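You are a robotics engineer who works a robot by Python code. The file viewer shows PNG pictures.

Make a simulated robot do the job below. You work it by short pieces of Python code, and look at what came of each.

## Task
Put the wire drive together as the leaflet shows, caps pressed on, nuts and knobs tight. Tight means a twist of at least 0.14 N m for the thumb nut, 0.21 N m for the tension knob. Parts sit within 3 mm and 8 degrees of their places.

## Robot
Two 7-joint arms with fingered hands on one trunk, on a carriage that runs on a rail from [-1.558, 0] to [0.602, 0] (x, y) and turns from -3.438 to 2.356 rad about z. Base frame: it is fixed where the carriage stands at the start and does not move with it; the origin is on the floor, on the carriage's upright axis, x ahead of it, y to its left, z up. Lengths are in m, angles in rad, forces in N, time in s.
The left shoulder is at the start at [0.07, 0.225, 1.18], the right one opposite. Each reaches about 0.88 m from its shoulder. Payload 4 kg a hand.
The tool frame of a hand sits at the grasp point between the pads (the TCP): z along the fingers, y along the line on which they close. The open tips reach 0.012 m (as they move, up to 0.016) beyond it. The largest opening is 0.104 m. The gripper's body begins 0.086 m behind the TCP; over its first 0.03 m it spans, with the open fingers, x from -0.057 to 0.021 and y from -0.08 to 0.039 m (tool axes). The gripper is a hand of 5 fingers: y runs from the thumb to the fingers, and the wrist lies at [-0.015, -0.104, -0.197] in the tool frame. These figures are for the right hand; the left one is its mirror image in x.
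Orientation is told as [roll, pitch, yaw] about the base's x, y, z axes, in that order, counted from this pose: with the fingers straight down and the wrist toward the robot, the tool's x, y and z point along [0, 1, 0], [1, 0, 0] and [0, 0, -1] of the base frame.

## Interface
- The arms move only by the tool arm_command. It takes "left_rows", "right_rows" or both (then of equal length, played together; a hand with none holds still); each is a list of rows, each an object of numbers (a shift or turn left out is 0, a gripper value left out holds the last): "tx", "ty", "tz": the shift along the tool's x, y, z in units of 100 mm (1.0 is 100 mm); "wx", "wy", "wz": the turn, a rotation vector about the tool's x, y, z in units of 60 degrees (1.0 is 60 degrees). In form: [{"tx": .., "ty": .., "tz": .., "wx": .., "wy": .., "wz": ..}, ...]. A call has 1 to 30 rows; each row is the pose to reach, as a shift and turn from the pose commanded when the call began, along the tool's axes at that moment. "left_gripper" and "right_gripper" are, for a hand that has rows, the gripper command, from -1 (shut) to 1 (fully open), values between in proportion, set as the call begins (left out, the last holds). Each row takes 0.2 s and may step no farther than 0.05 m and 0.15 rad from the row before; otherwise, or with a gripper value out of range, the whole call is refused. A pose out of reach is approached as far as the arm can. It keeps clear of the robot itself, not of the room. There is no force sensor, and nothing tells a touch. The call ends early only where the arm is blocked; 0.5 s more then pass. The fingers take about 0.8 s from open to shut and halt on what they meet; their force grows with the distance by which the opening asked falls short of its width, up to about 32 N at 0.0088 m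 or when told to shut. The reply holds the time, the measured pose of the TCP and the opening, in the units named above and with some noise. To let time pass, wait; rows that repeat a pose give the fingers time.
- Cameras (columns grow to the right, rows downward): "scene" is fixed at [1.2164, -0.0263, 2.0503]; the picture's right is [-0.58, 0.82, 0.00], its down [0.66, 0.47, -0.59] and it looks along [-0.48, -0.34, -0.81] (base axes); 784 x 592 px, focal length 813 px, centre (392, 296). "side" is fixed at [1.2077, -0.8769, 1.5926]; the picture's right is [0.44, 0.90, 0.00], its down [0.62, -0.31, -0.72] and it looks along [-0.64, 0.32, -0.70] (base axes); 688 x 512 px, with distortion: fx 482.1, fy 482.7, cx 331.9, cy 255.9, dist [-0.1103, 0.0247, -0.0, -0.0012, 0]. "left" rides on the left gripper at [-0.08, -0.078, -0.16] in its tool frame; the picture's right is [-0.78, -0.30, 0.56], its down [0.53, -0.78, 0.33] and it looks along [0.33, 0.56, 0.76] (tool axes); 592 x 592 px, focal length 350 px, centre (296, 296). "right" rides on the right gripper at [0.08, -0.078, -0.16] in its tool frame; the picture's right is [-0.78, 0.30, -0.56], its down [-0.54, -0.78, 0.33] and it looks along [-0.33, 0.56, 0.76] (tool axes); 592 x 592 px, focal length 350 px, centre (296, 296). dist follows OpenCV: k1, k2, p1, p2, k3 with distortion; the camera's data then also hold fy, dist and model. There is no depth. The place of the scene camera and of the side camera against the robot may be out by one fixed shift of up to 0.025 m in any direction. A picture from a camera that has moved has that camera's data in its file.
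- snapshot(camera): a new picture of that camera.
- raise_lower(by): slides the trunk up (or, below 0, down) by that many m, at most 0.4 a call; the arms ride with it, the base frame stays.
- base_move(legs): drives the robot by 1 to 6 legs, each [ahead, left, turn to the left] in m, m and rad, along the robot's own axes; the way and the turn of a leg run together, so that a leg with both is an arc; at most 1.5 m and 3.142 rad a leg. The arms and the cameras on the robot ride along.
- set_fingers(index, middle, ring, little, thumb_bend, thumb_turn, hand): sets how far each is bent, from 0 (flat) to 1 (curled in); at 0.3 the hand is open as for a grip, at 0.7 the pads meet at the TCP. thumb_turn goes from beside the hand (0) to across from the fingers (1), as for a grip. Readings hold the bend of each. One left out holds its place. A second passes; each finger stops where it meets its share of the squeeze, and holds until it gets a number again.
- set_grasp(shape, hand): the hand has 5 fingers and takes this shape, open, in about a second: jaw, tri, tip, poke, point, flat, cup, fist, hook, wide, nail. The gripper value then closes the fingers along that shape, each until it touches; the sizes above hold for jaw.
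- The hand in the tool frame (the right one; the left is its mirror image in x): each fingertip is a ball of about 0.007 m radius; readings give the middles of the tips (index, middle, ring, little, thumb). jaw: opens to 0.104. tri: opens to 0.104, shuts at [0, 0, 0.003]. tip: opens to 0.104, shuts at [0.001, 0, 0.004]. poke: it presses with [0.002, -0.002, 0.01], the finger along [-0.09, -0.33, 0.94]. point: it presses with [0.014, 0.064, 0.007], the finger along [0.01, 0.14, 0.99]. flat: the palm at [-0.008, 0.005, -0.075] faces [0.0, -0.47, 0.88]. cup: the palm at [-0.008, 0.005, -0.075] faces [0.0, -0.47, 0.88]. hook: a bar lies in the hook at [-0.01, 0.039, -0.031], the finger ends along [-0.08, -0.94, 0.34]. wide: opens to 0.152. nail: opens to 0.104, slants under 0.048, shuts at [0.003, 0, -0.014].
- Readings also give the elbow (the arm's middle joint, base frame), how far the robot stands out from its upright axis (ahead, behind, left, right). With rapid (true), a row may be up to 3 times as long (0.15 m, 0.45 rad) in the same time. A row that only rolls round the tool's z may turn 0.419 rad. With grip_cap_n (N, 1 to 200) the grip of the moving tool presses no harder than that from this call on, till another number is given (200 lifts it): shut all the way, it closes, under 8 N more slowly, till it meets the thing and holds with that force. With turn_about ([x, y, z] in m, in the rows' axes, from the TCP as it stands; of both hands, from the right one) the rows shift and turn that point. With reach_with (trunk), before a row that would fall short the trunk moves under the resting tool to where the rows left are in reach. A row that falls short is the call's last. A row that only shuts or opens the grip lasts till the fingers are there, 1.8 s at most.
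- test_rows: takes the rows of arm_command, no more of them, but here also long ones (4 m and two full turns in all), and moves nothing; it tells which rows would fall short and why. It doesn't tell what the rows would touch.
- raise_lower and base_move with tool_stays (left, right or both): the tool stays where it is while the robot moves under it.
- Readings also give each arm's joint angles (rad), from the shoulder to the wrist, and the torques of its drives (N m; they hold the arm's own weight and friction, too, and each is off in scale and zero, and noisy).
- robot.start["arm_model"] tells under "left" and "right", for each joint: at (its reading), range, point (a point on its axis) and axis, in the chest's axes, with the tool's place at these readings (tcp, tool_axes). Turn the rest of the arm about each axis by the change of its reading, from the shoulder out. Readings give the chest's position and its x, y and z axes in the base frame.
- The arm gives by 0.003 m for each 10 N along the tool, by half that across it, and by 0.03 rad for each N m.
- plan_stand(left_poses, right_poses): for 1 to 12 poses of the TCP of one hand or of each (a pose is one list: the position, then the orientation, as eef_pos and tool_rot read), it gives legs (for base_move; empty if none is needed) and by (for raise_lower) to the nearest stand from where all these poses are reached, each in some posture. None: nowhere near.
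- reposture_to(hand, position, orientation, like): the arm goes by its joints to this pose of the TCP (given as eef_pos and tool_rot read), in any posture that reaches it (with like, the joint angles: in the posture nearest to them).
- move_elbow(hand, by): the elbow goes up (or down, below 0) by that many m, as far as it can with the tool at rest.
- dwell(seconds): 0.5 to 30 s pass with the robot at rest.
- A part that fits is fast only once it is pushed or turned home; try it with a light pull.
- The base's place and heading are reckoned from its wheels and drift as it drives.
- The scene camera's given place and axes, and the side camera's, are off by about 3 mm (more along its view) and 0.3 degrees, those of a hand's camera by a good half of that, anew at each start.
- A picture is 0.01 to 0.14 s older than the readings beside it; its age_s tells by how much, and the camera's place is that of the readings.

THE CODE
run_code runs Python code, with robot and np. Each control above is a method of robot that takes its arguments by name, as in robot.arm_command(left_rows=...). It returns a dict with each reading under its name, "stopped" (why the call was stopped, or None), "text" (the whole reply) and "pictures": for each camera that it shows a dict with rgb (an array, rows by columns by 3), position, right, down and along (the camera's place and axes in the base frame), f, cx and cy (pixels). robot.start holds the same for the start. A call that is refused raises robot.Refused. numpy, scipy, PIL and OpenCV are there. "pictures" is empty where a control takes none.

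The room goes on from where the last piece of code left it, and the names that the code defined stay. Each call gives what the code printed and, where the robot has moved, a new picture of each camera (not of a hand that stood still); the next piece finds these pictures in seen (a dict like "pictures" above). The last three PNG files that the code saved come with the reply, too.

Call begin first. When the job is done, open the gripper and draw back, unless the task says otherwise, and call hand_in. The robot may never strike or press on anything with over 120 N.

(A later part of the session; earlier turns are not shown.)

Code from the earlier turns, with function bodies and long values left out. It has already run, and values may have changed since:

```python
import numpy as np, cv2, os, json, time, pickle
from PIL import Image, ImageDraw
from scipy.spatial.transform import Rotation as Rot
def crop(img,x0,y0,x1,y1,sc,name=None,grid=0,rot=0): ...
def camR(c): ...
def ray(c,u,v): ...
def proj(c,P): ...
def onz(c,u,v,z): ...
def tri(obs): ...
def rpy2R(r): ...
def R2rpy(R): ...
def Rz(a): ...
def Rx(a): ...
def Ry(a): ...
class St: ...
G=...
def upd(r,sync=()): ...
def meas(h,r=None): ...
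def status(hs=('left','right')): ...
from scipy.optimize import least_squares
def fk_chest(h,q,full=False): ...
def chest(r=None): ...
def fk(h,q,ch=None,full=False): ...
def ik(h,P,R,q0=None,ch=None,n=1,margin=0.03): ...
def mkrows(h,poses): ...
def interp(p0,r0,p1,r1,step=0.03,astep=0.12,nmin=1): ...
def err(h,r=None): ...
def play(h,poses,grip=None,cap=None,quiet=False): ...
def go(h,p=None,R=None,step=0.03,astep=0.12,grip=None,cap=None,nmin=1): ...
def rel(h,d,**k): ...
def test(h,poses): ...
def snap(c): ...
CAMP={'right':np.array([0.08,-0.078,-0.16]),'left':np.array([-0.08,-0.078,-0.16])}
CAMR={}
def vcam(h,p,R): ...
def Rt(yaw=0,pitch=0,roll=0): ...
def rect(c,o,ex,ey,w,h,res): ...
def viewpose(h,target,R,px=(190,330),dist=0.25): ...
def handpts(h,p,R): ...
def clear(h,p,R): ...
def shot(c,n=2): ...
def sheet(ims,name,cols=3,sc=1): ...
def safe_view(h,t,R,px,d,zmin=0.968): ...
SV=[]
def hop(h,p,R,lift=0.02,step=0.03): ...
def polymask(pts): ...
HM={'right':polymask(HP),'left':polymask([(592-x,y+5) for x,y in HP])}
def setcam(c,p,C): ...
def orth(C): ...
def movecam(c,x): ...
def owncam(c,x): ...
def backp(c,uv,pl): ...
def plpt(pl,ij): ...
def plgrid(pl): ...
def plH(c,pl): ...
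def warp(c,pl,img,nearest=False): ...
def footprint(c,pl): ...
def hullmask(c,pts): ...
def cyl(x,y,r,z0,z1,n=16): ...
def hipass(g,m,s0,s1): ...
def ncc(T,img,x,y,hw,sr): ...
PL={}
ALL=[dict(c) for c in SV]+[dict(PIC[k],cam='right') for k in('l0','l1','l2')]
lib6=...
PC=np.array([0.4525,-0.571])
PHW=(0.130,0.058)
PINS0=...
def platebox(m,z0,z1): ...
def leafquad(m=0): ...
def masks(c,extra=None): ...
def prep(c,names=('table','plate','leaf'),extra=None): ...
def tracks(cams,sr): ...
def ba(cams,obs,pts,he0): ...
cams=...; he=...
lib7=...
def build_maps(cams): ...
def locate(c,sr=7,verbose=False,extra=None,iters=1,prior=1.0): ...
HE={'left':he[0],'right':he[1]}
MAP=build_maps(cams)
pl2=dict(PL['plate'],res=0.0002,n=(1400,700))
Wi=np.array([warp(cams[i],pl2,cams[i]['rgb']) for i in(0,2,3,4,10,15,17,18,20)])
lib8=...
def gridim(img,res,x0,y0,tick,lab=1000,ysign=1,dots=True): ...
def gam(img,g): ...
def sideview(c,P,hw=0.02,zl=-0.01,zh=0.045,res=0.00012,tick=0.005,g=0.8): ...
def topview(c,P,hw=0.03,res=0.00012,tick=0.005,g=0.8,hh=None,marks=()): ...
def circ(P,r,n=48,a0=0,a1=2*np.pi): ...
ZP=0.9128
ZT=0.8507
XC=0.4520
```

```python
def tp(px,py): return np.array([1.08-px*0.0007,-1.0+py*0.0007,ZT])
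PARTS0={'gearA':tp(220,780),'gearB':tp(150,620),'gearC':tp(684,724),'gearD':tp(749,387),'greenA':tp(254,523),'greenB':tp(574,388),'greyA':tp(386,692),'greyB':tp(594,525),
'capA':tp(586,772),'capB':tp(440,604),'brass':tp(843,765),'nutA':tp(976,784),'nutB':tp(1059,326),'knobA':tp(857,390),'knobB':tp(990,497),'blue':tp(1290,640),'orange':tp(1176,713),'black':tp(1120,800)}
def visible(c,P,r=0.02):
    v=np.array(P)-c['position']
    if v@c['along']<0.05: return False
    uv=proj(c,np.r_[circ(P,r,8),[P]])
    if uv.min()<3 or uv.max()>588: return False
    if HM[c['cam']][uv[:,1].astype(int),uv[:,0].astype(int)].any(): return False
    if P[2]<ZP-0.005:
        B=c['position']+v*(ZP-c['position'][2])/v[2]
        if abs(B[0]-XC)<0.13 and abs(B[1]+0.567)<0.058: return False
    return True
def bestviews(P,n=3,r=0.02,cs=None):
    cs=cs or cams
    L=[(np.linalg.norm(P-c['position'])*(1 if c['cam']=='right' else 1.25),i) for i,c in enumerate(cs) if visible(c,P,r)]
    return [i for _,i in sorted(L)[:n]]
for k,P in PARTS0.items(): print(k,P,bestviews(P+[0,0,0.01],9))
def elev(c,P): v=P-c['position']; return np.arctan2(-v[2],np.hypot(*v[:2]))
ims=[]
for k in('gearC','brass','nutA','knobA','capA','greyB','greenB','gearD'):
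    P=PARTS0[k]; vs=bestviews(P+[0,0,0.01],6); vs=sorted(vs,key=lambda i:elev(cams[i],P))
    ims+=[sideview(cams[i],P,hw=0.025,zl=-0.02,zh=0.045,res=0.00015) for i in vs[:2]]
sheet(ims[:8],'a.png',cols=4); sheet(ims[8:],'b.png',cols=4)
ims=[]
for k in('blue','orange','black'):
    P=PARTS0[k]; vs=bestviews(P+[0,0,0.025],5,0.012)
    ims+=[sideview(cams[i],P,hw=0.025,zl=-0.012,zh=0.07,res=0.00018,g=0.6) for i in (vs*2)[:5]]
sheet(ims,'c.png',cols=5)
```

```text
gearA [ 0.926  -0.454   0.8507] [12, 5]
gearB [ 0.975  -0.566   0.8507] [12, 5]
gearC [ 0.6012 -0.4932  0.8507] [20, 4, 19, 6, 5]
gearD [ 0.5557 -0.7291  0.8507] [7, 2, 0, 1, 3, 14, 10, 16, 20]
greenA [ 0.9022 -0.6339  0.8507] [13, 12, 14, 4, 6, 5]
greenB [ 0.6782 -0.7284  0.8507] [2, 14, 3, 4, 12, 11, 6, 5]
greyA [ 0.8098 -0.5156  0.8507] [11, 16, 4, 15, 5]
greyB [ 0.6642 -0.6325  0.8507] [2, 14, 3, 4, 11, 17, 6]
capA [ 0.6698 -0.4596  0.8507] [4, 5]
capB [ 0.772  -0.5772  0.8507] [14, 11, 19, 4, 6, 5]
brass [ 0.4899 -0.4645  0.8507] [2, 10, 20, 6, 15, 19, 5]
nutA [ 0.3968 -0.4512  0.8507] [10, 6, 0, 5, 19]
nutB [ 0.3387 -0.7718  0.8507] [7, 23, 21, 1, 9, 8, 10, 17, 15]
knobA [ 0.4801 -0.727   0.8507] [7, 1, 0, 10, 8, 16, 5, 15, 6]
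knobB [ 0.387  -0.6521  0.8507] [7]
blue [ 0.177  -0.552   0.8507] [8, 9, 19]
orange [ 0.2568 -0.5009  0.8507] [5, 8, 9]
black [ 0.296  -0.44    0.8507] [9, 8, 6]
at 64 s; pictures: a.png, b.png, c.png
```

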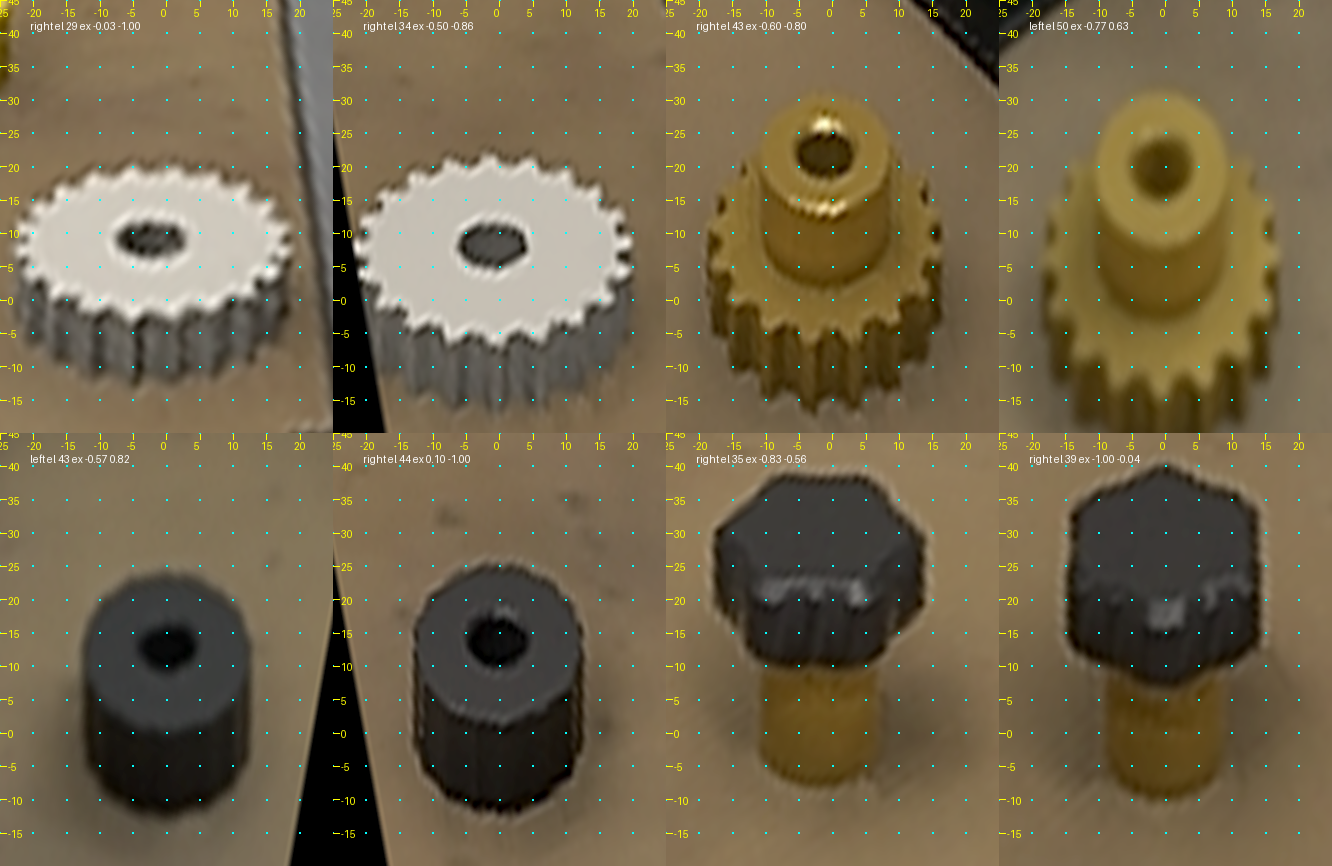

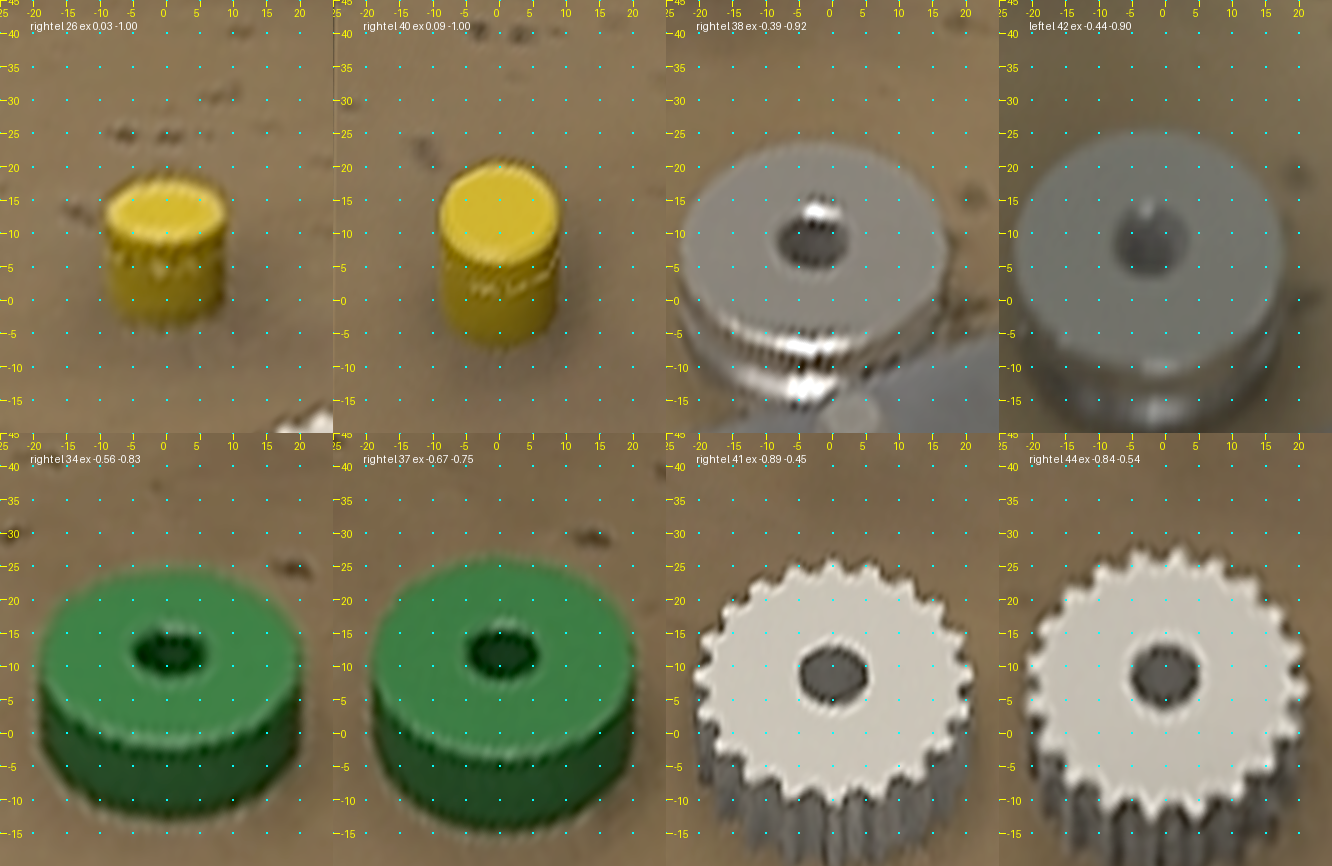

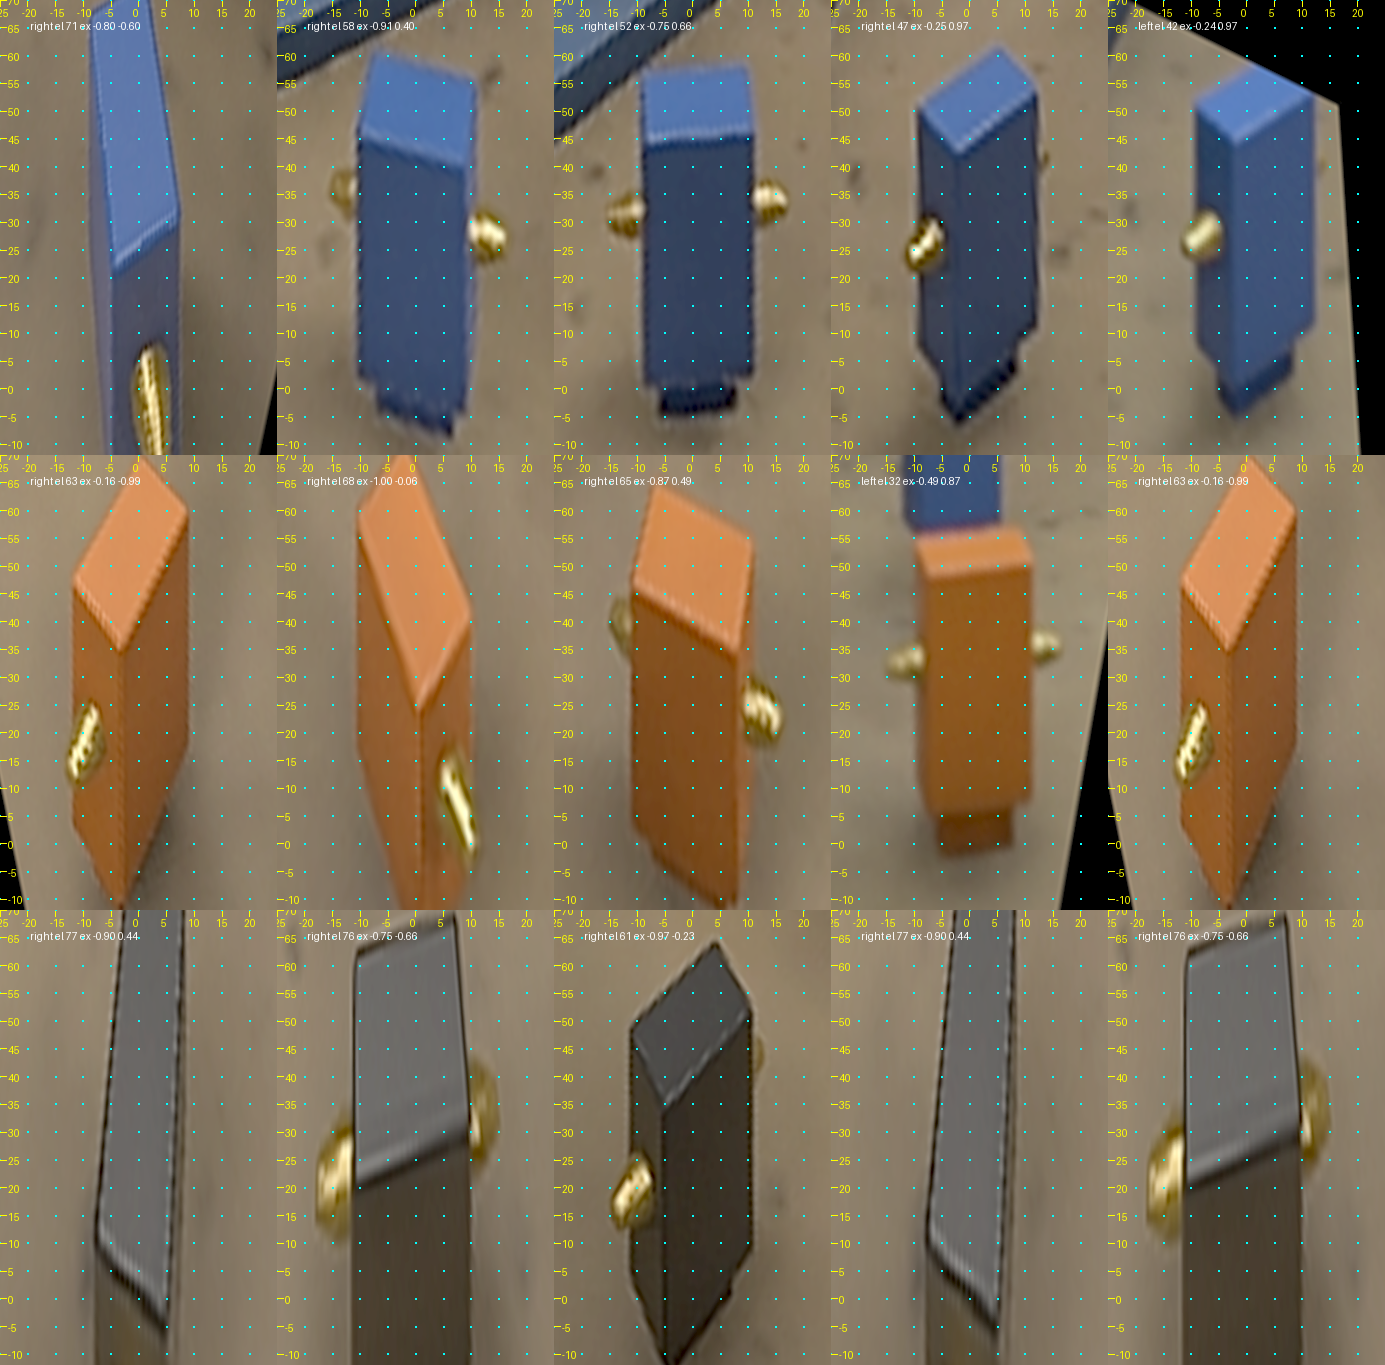

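```python
hop('left',np.array([0.62,-0.60,1.03]),Rt(0,0))
R=Rt(1.2,0.55); p=viewpose('right',[0.62,-0.60,1.07],R,(200,170),0.30); print(p,clear('right',p,R),ik('right',p,R)[0])
print(test('right',[(p,R)]))
```

```text
[ 0.456  -0.6411  1.0514] (np.float64(1.006), np.float64(0.217)) (np.float64(0.00012626261271496154), array([ 0.7966,  0.3588, -0.5521,  1.4306,  1.4595, -1.0273, -0.7674]))
every row is in reach
right fingertips at the last pose, as now bent (base frame): [[0.506, -0.654, 1.08], [0.501, -0.671, 1.079], [0.493, -0.686, 1.083], [0.477, -0.696, 1.098], [0.41, -0.624, 1.02]]
at 65 s; pictures: scene, left, side
```

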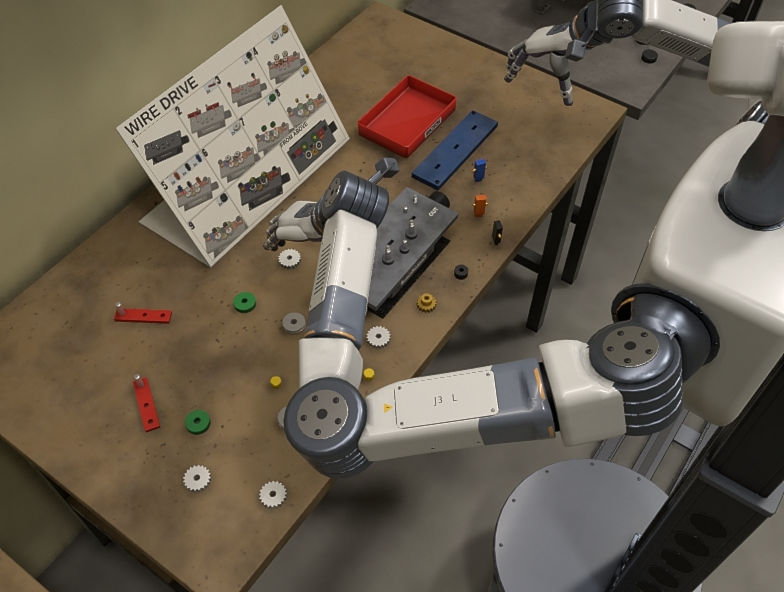

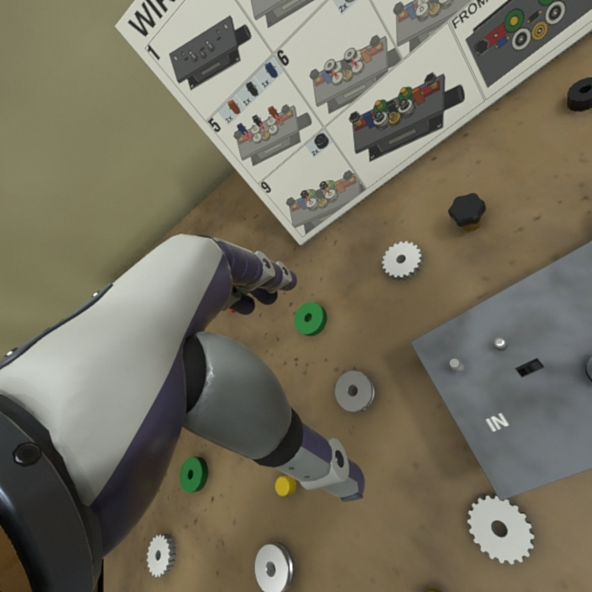

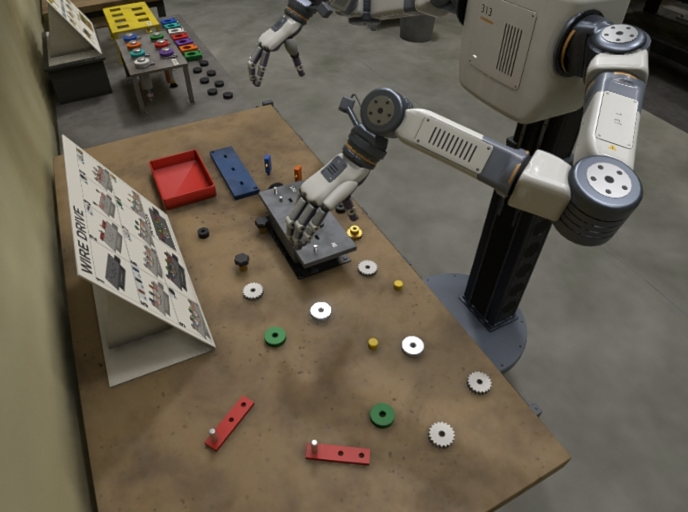

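```python
hop('right',p,R)
def gval(w): return float(np.clip(2*w/0.104-1,-1,1))
def grip(h,w=None,cap=None,n=1):
    return play(h,[G.cmd[h]]*n,grip=(-1 if w is None else gval(w)),cap=cap)
def shape(h,s):
    r=upd(robot.set_grasp(shape=s,hand=h)); return r
SH={}; ims=[]; own=[]
for s_ in('tri','tip','nail'):
    shape('left',s_)
    for w in(0.06,0.042,0.024,0.010):
        r=grip('left',w); SH[s_,w]=np.array(r['left_fingertips'])
        print(s_,w,r['left_gripper_width'],r['left_fingertips'],r['left_bend'])
        if w in(0.042,0.024):
            c=locate(shot('right',1)); P=meas('left')[0]
            ims.append(gridim(gam(rect(c,P+np.array([0,-0.07,0.11]),np.array([0,1.,0]),np.array([0,0,-1.]),0.16,0.135,0.0003),0.8),0.0003,-0.07,0.11,0.01,ysign=-1))
            own.append(shot('left',1)['rgb'])
sheet(ims[0::2]+ims[1::2],'a.png'); sheet(own[0::2]+own[1::2],'b.png')
```

```text
tri 0.06 0.0594 [[-0.0095, 0.0371, 0.0042], [0.0091, 0.0367, 0.0037], [0.0252, -0.0067, -0.0549], [0.0364, -0.0077, -0.0621], [-0.0001, -0.0391, 0.0027]] [0.47, 0.47, 0.95, 0.96, 0.47, 1.0]
tri 0.042 0.0429 [[-0.0093, 0.0278, 0.0047], [0.0087, 0.0285, 0.0026], [0.0252, -0.0067, -0.0549], [0.0364, -0.0077, -0.0621], [-0.0002, -0.0284, 0.0029]] [0.54, 0.54, 0.95, 0.96, 0.53, 1.0]
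tri 0.024 0.0211 [[-0.0093, 0.0178, 0.004], [0.0089, 0.0178, 0.0034], [0.0252, -0.0067, -0.0549], [0.0367, -0.0072, -0.0609], [0.0001, -0.0196, 0.0024]] [0.61, 0.61, 0.95, 0.96, 0.62, 1.0]
tri 0.01 0.0095 [[-0.0088, 0.0116, 0.004], [0.0092, 0.0121, 0.0039], [0.0252, -0.0067, -0.0549], [0.0362, -0.0087, -0.0618], [-0.0003, -0.0117, 0.0029]] [0.66, 0.66, 0.95, 0.96, 0.67, 1.0]
tip 0.06 0.0614 [[-0.001, 0.0365, 0.0034], [0.0092, -0.0043, -0.0467], [0.0252, -0.0067, -0.0549], [0.0362, -0.0087, -0.0618], [-0.0003, -0.0376, 0.0026]] [0.46, 0.93, 0.95, 0.96, 0.47, 1.0]
tip 0.042 0.0389 [[0.0001, 0.0264, 0.0047], [0.0092, -0.0043, -0.0467], [0.0252, -0.0067, -0.0549], [0.0367, -0.0075, -0.061], [-0.0006, -0.0291, 0.0033]] [0.53, 0.93, 0.95, 0.96, 0.54, 1.0]
tip 0.024 0.0224 [[0.0001, 0.0186, 0.0041], [0.0092, -0.0043, -0.0467], [0.024, -0.0068, -0.0552], [0.0363, -0.0079, -0.0618], [-0.0001, -0.0201, 0.0032]] [0.6, 0.93, 0.95, 0.96, 0.62, 1.0]
tip 0.01 0.0097 [[-0.0008, 0.0116, 0.0028], [0.0092, -0.0043, -0.0467], [0.0247, -0.0071, -0.0554], [0.0363, -0.0079, -0.0618], [-0.0009, -0.0119, 0.0025]] [0.66, 0.93, 0.95, 0.96, 0.67, 1.0]
nail 0.06 0.0608 [[-0.0001, 0.0372, -0.0043], [0.0092, -0.0043, -0.0467], [0.0247, -0.0071, -0.0554], [0.0363, -0.0079, -0.0618], [0.0012, -0.0384, -0.0057]] [0.5, 0.93, 0.95, 0.96, 0.38, 1.0]
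nail 0.042 0.0422 [[-0.0008, 0.0279, -0.0139], [0.0092, -0.0043, -0.0467], [0.0247, -0.0071, -0.0554], [0.0371, -0.008, -0.0615], [-0.0017, -0.0281, -0.015]] [0.63, 0.93, 0.95, 0.96, 0.42, 1.0]
nail 0.024 0.0233 [[-0.0027, 0.0197, -0.0133], [0.0092, -0.0043, -0.0467], [0.0246, -0.007, -0.0551], [0.0367, -0.0074, -0.0617], [-0.0023, -0.0192, -0.0143]] [0.71, 0.93, 0.95, 0.96, 0.5, 1.0]
nail 0.01 0.0116 [[-0.003, 0.0119, -0.014], [0.0092, -0.0043, -0.0467], [0.0246, -0.007, -0.0551], [0.0367, -0.0074, -0.0617], [-0.0022, -0.0129, -0.0151]] [0.74, 0.93, 0.95, 0.96, 0.5, 1.0]
at 87 s; pictures: scene, right, left, side, a.png, b.png
```

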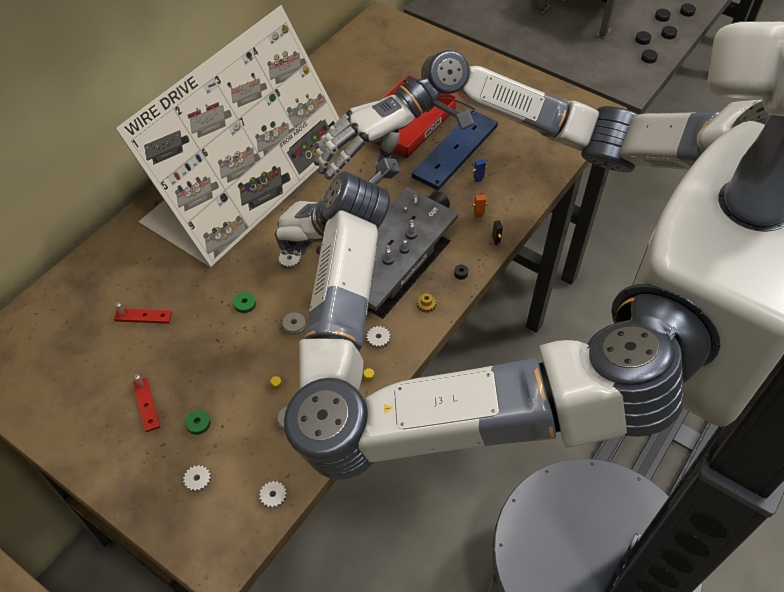

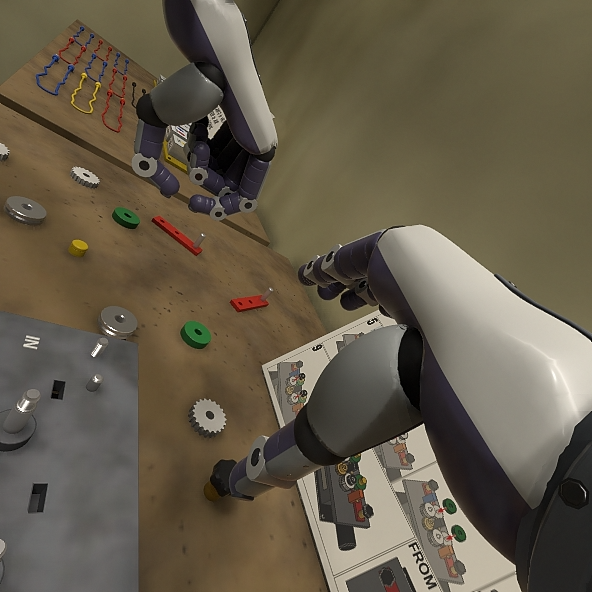

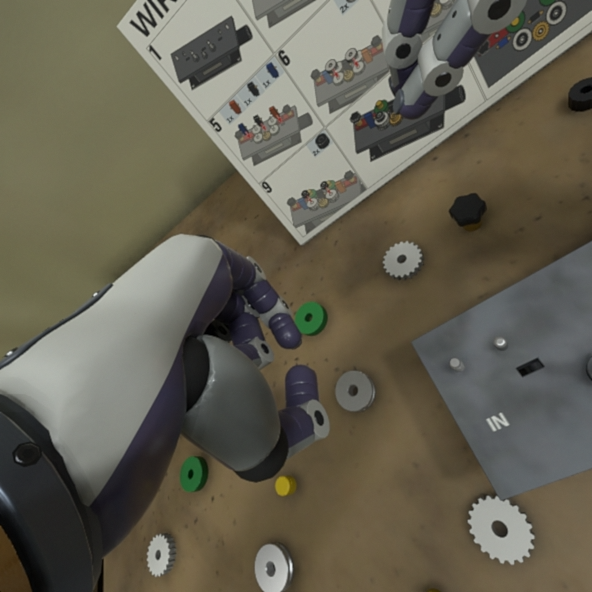

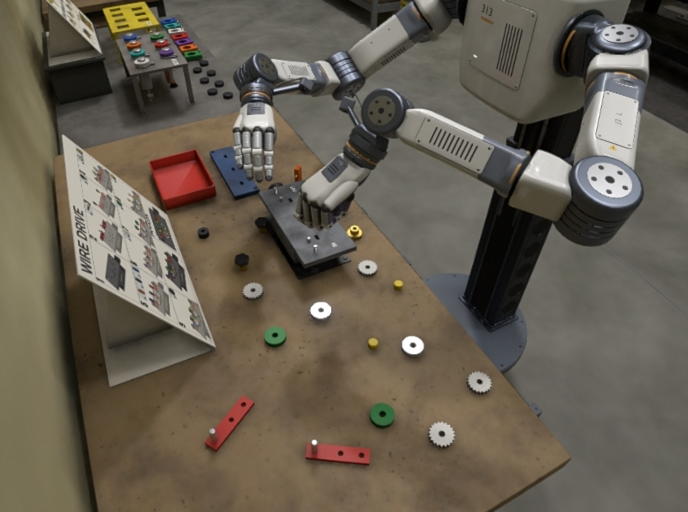

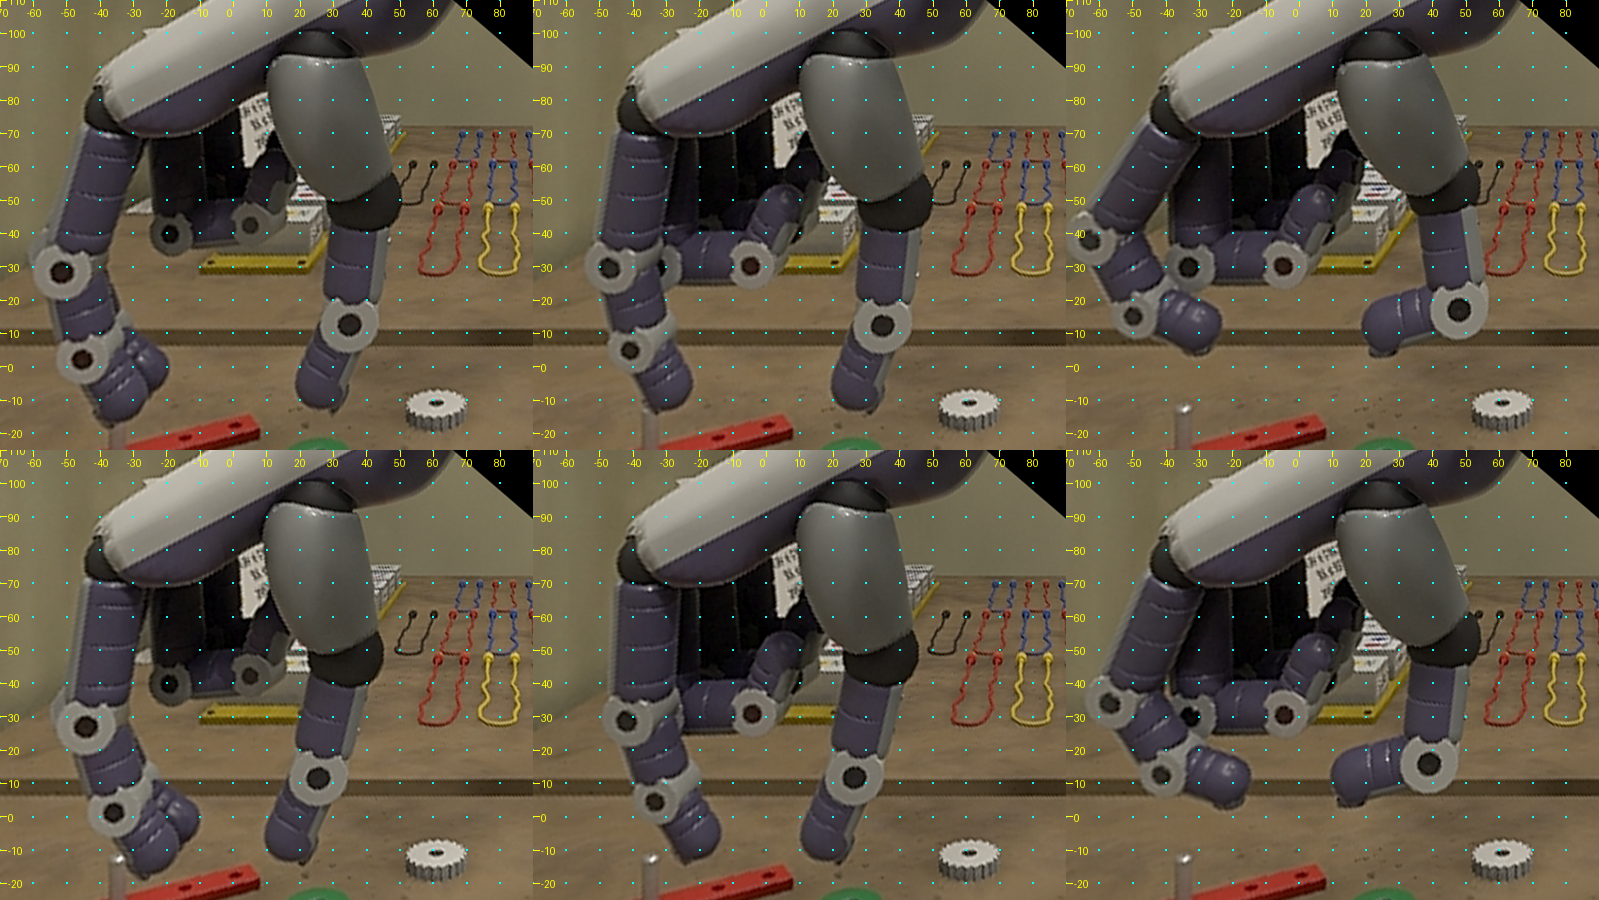

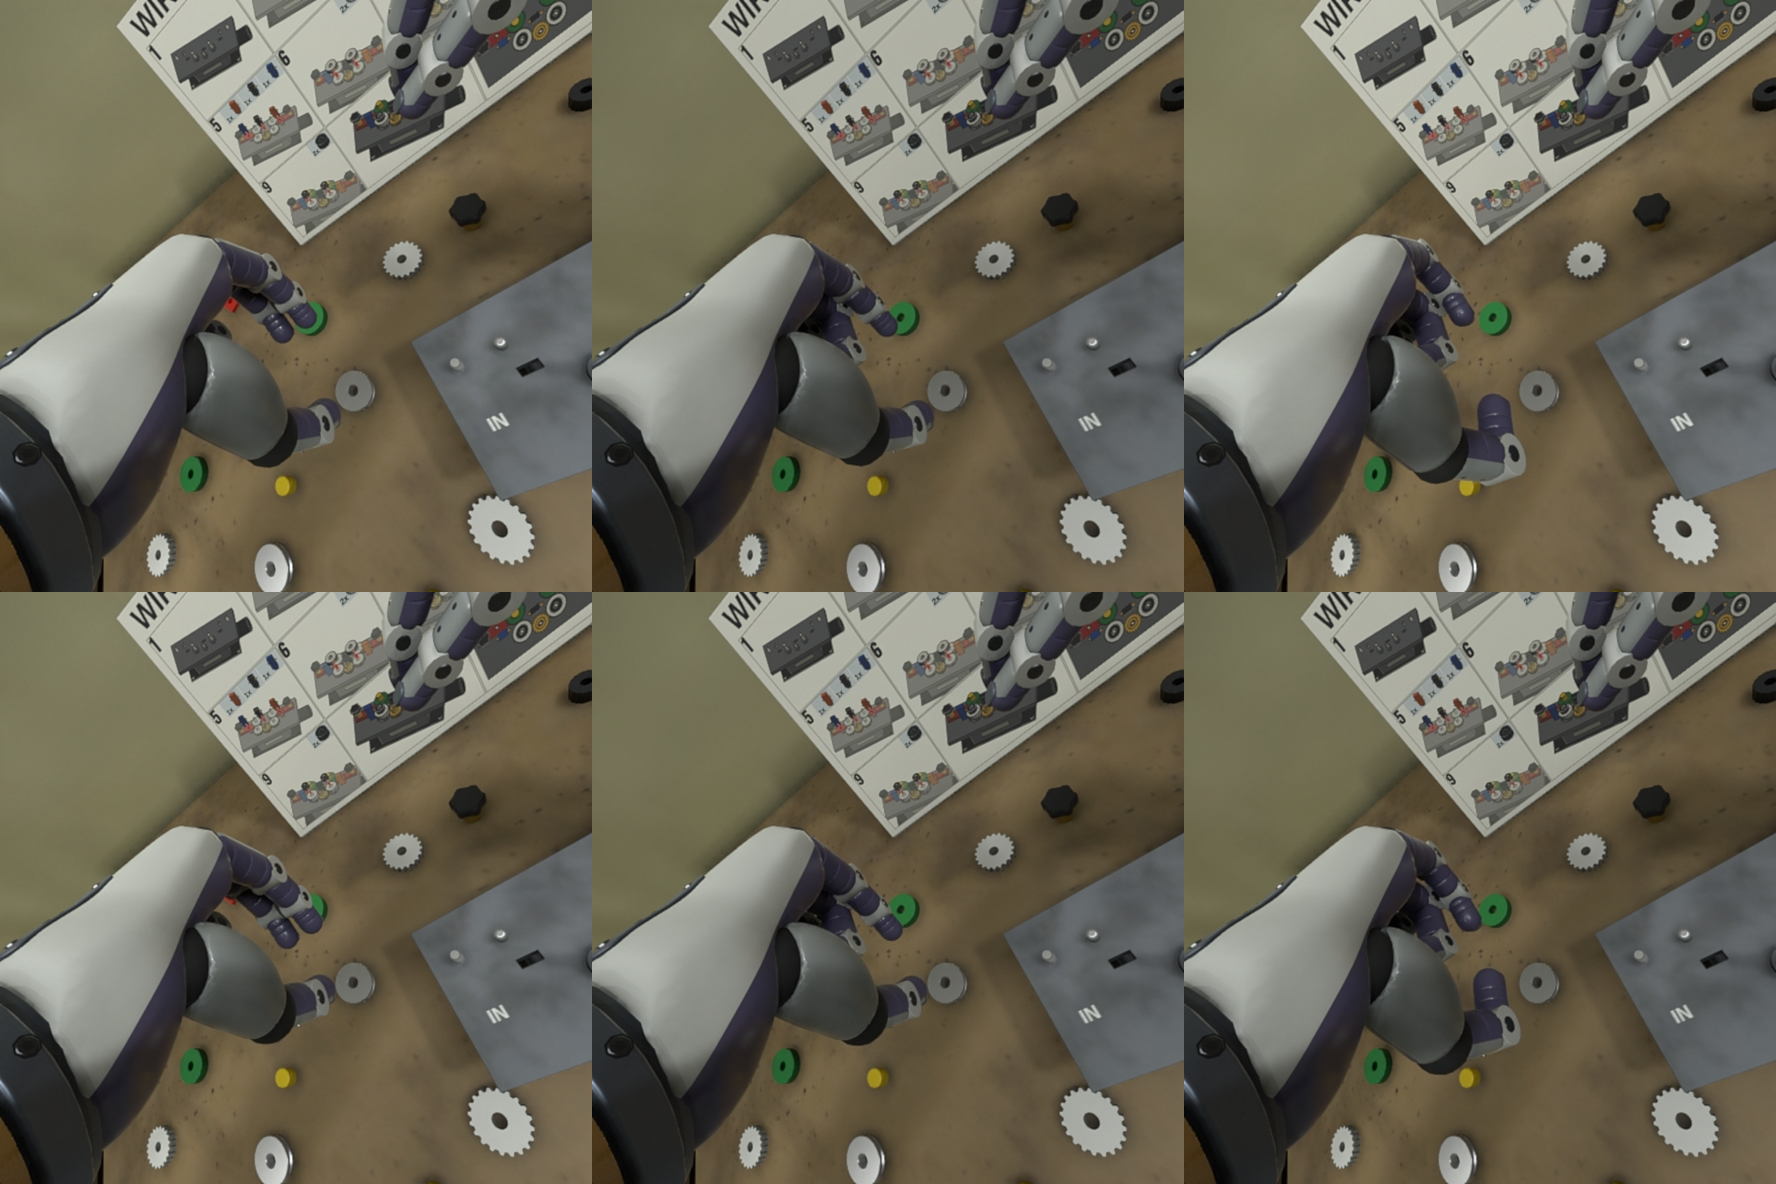

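```python
Rs=[];Ps=[]; Mx=np.diag([-1.,1,1])
for c in SV:
    h=c['cam']; p_,R_=meas(h,c['rd']); C=R_.T@orth(camR(c)); t=R_.T@(c['position']-p_)
    if h=='left': C=Mx@C@Mx; t=Mx@t
    Rs.append(C);Ps.append(t)
print(np.mean(Ps,0),np.std(Ps,0)); Cm=orth(np.mean(Rs,0)); print(Cm, np.std([Rot.from_matrix(C@Cm.T).as_rotvec() for C in Rs],0))
MNT={}
for h in('left','right'):
    C=Cm if h=='right' else Mx@Cm@Mx; t=np.array([0.08,-0.078,-0.16])*([1,1,1] if h=='right' else [-1,1,1])
    CAMR[h]=C; CAMP[h]=t
    MNT[h]=(t+C@HE[h][:3],C@Rot.from_rotvec(HE[h][3:]).as_matrix())
def tool(c):
    t,C=MNT[c['cam']]; R=orth(camR(c))@C.T; return c['position']-R@t,R
def look(h,n=1,**k): return locate(shot(h,n),**k)
shape('left','tri'); grip('left',0.042)
hop('right',np.array([0.30,-0.55,1.08]),Rt(0.5,0.2))
go('left',[0.62,-0.60,0.99],Rt(0,0))
def rep(tag):
    c=look('left'); p_,R_=tool(c); pc,Rc=G.cmd['left']
    print(tag,'cmd',((pc-P0)*1000).round(2),'vis',((p_-P0)*1000).round(2),'read',((meas('left')[0]-P0)*1000).round(2),'rot',(Rot.from_matrix(R_@Rc.T).as_rotvec()*1000).round(1),'t',G.last['time'],G.last['chest position'])
P0=G.cmd['left'][0].copy(); rep('start')
rel('left',[0,0,0]); rep('null'); rel('left',[0,0,0]); rep('null')
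for d in [(0.5,0,0)]*3+[(-0.5,0,0)]*3+[(0,0.5,0)]*3+[(0,-0.5,0)]*3+[(0,0,-2)]*3+[(0,0,2)]:
    rel('left',np.array(d)/1000); rep(d)
```

```text
[ 0.0795 -0.0769 -0.1606] [0.0013 0.001  0.0008]
[[-0.7762 -0.5347 -0.334 ]
 [ 0.2961 -0.7769  0.5557]
 [-0.5566  0.3324  0.7614]] [0.0011 0.0015 0.0011]
start cmd [0. 0. 0.] vis [ 1.18 -1.37  0.39] read [ 0.9 -0.4 -0.7] rot [-2.   1.  -0.4] t 92.7 [0.4706, -0.0003, 1.2691]
null cmd [0. 0. 0.] vis [ 0.86 -1.08  0.19] read [ 0.9 -0.5 -0.8] rot [-2.2  0.6 -0.6] t 93.0 [0.4707, -0.0006, 1.269]
null cmd [0. 0. 0.] vis [ 0.95 -1.05  0.32] read [ 0.8 -0.4 -0.5] rot [-2.3  0.6 -0.7] t 93.3 [0.4706, -0.0004, 1.269]
(0.5, 0, 0) cmd [0.5 0.  0. ] vis [ 1.51 -0.87  0.49] read [ 2.5  0.7 -0.5] rot [-2.8  0.2 -0.6] t 93.8 [0.4706, -0.0005, 1.269]
(0.5, 0, 0) cmd [1. 0. 0.] vis [ 1.77 -0.5   0.45] read [ 2.5  0.8 -0.6] rot [-2.7  0.6 -0.7] t 94.1 [0.4706, -0.0005, 1.269]
(0.5, 0, 0) cmd [1.5 0.  0. ] vis [ 1.83 -0.5   0.36] read [ 2.5  0.8 -0.6] rot [-2.4  0.5 -0.5] t 94.4 [0.4706, -0.0005, 1.269]
(-0.5, 0, 0) cmd [1. 0. 0.] vis [1.45 0.02 0.83] read [ 1.4  2.1 -0.2] rot [-2.1  0.4 -0.7] t 94.9 [0.4706, -0.0005, 1.269]
(-0.5, 0, 0) cmd [0.5 0.  0. ] vis [ 0.76 -0.06  1.42] read [0.7 0.3 0.6] rot [-2.4  0.7 -0.6] t 95.4 [0.4707, -0.0005, 1.269]
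(-0.5, 0, 0) cmd [0. 0. 0.] vis [ 0.36 -0.27  1.43] read [0.7 0.3 0.7] rot [-2.4  0.2 -0.4] t 95.7 [0.4706, -0.0005, 1.269]
(0, 0.5, 0) cmd [0.  0.5 0. ] vis [ 0.39 -0.28  1.51] read [0.7 0.2 0.7] rot [-2.4  0.6 -0.5] t 96.0 [0.4706, -0.0005, 1.269]
(0, 0.5, 0) cmd [0. 1. 0.] vis [0.74 0.06 1.53] read [1.7 1.  1. ] rot [-2.5  0.4 -0.7] t 96.5 [0.4706, -0.0005, 1.269]
(0, 0.5, 0) cmd [0.  1.5 0. ] vis [0.77 0.82 1.55] read [0.2 1.  0.9] rot [-2.4  0.6 -0.5] t 97.0 [0.4706, -0.0005, 1.269]
(0, -0.5, 0) cmd [0. 1. 0.] vis [0.62 1.28 1.45] read [0.2 1.1 0.8] rot [-2.4  0.3 -0.4] t 97.3 [0.4706, -0.0005, 1.269]
(0, -0.5, 0) cmd [0.  0.5 0. ] vis [ 0.71 -0.32  1.34] read [ 0.8 -0.6  0.7] rot [-2.3  0.5 -0.7] t 97.9 [0.4706, -0.0006, 1.269]
(0, -0.5, 0) cmd [0. 0. 0.] vis [ 0.18 -0.67  0.52] read [ 0.8 -0.2 -0.5] rot [-2.2  0.6 -0.6] t 98.5 [0.4706, -0.0005, 1.269]
(0, 0, -2) cmd [ 0.  0. -2.] vis [ 0.19 -0.73 -0.72] read [ 0.5  0.  -2.6] rot [-2.2  0.4 -0.5] t 99.0 [0.4706, -0.0005, 1.269]
(0, 0, -2) cmd [ 0.  0. -4.] vis [ 0.18 -0.61 -2.92] read [-0.2 -0.1 -2.4] rot [-1.9  0.4 -0.6] t 99.5 [0.4706, -0.0005, 1.269]
(0, 0, -2) cmd [ 0.  0. -6.] vis [ 0.18 -0.61 -5.17] read [ 0.6  0.3 -6.2] rot [-2.3  0.3 -0.6] t 100.2 [0.4706, -0.0005, 1.269]
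(0, 0, 2) cmd [ 0.  0. -4.] vis [ 0.05 -0.6  -3.64] read [-0.4 -0.5 -3.5] rot [-2.4  0.7 -0.7] t 100.7 [0.4706, -0.0005, 1.269]
at 101 s; pictures: scene, right, left, side
```

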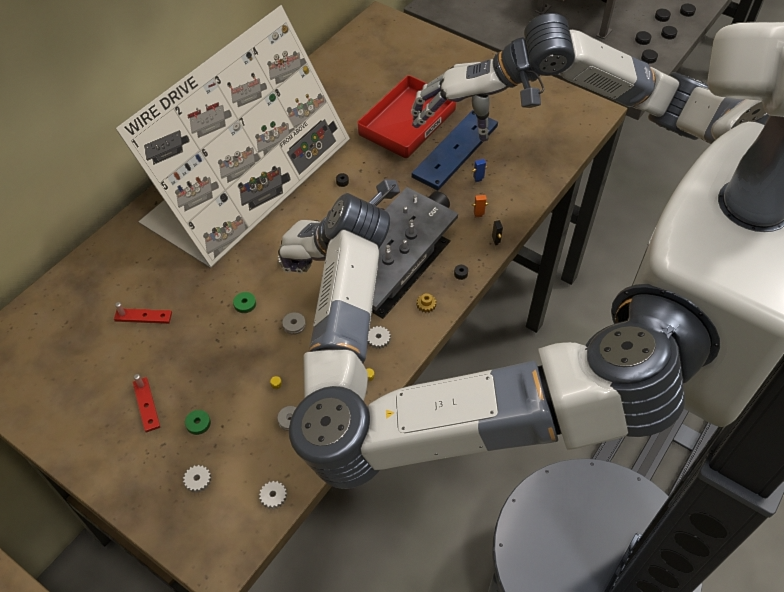

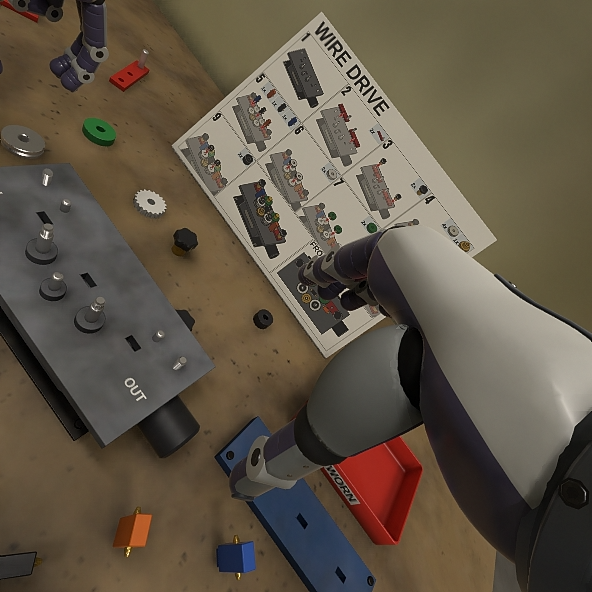

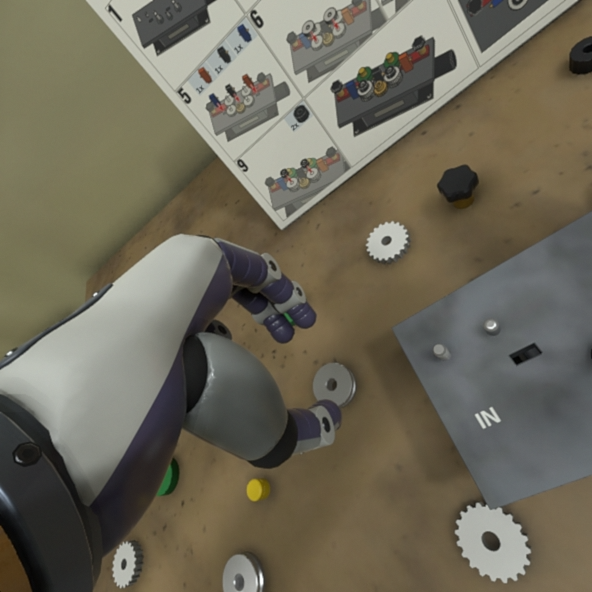

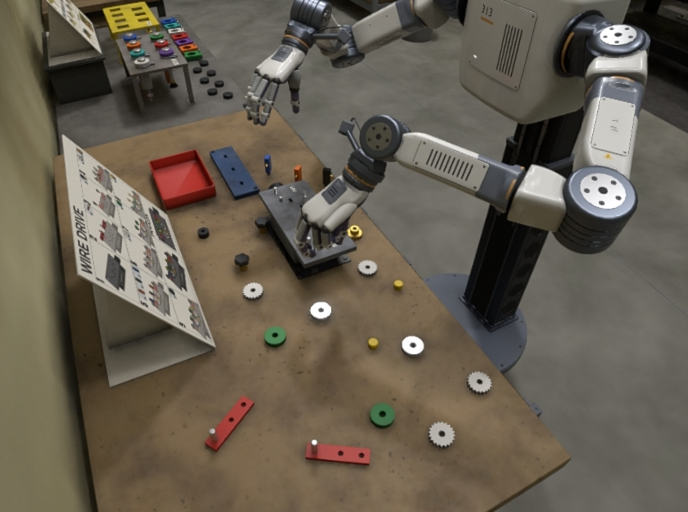

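```python
lib9 = r'''
def ballview(c,P,r=0.0072,hw=0.016,res=0.0001):
    v=P-c['position']; v/=np.linalg.norm(v); ex=np.cross(v,[0,0,1.]); ex/=np.linalg.norm(ex); ey=np.cross(v,ex)
    im=gridim(gam(rect(c,P-ex*hw-ey*hw,ex,ey,2*hw,2*hw,res),0.6),res,-hw,-hw,0.005,dots=False); d=ImageDraw.Draw(im)
    for a in np.linspace(0,2*np.pi,40): X=(hw+r*np.cos(a))/res;Y=(hw+r*np.sin(a))/res; d.rectangle([X-.5,Y-.5,X+.5,Y+.5],fill=(0,255,0))
    d.text((30,25),'%s ex %s ey %s'%(c['cam'],ex.round(2),ey.round(2)),fill=(255,255,255)); return im
def tips(c):
    p,R=tool(c); return p+np.array(c['rd'][c['cam']+'_fingertips'])@R.T
'''
open('lib9.py','w').write(lib9); exec(lib9)
shape('right','tri'); grip('right',0.042)
R=Rt(1.0,0.45); p=np.array([0.49,-0.62,1.0]); print(clear('right',p,R)); hop('right',p,R)
cl=look('left',2); cr=look('right',2)
Tl=tips(cl); Tr=tips(cr)
ims=[ballview(c,T[i]) for T in(Tl,Tr) for c in(cl,cr) for i in(0,1,4)]
sheet(ims,'a.png',cols=6)
ims=[]
for P in([0.806,-0.862,ZT+0.007],[0.926,-0.73,ZT+0.007]):
    for i in(13,12): ims.append(topview(cams[i],P,hw=0.06,res=0.0002,tick=0.01))
sheet(ims,'b.png',cols=2)
```

```text
(np.float64(0.96), np.float64(0.199))
at 105 s; pictures: scene, right, side, a.png, b.png
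```

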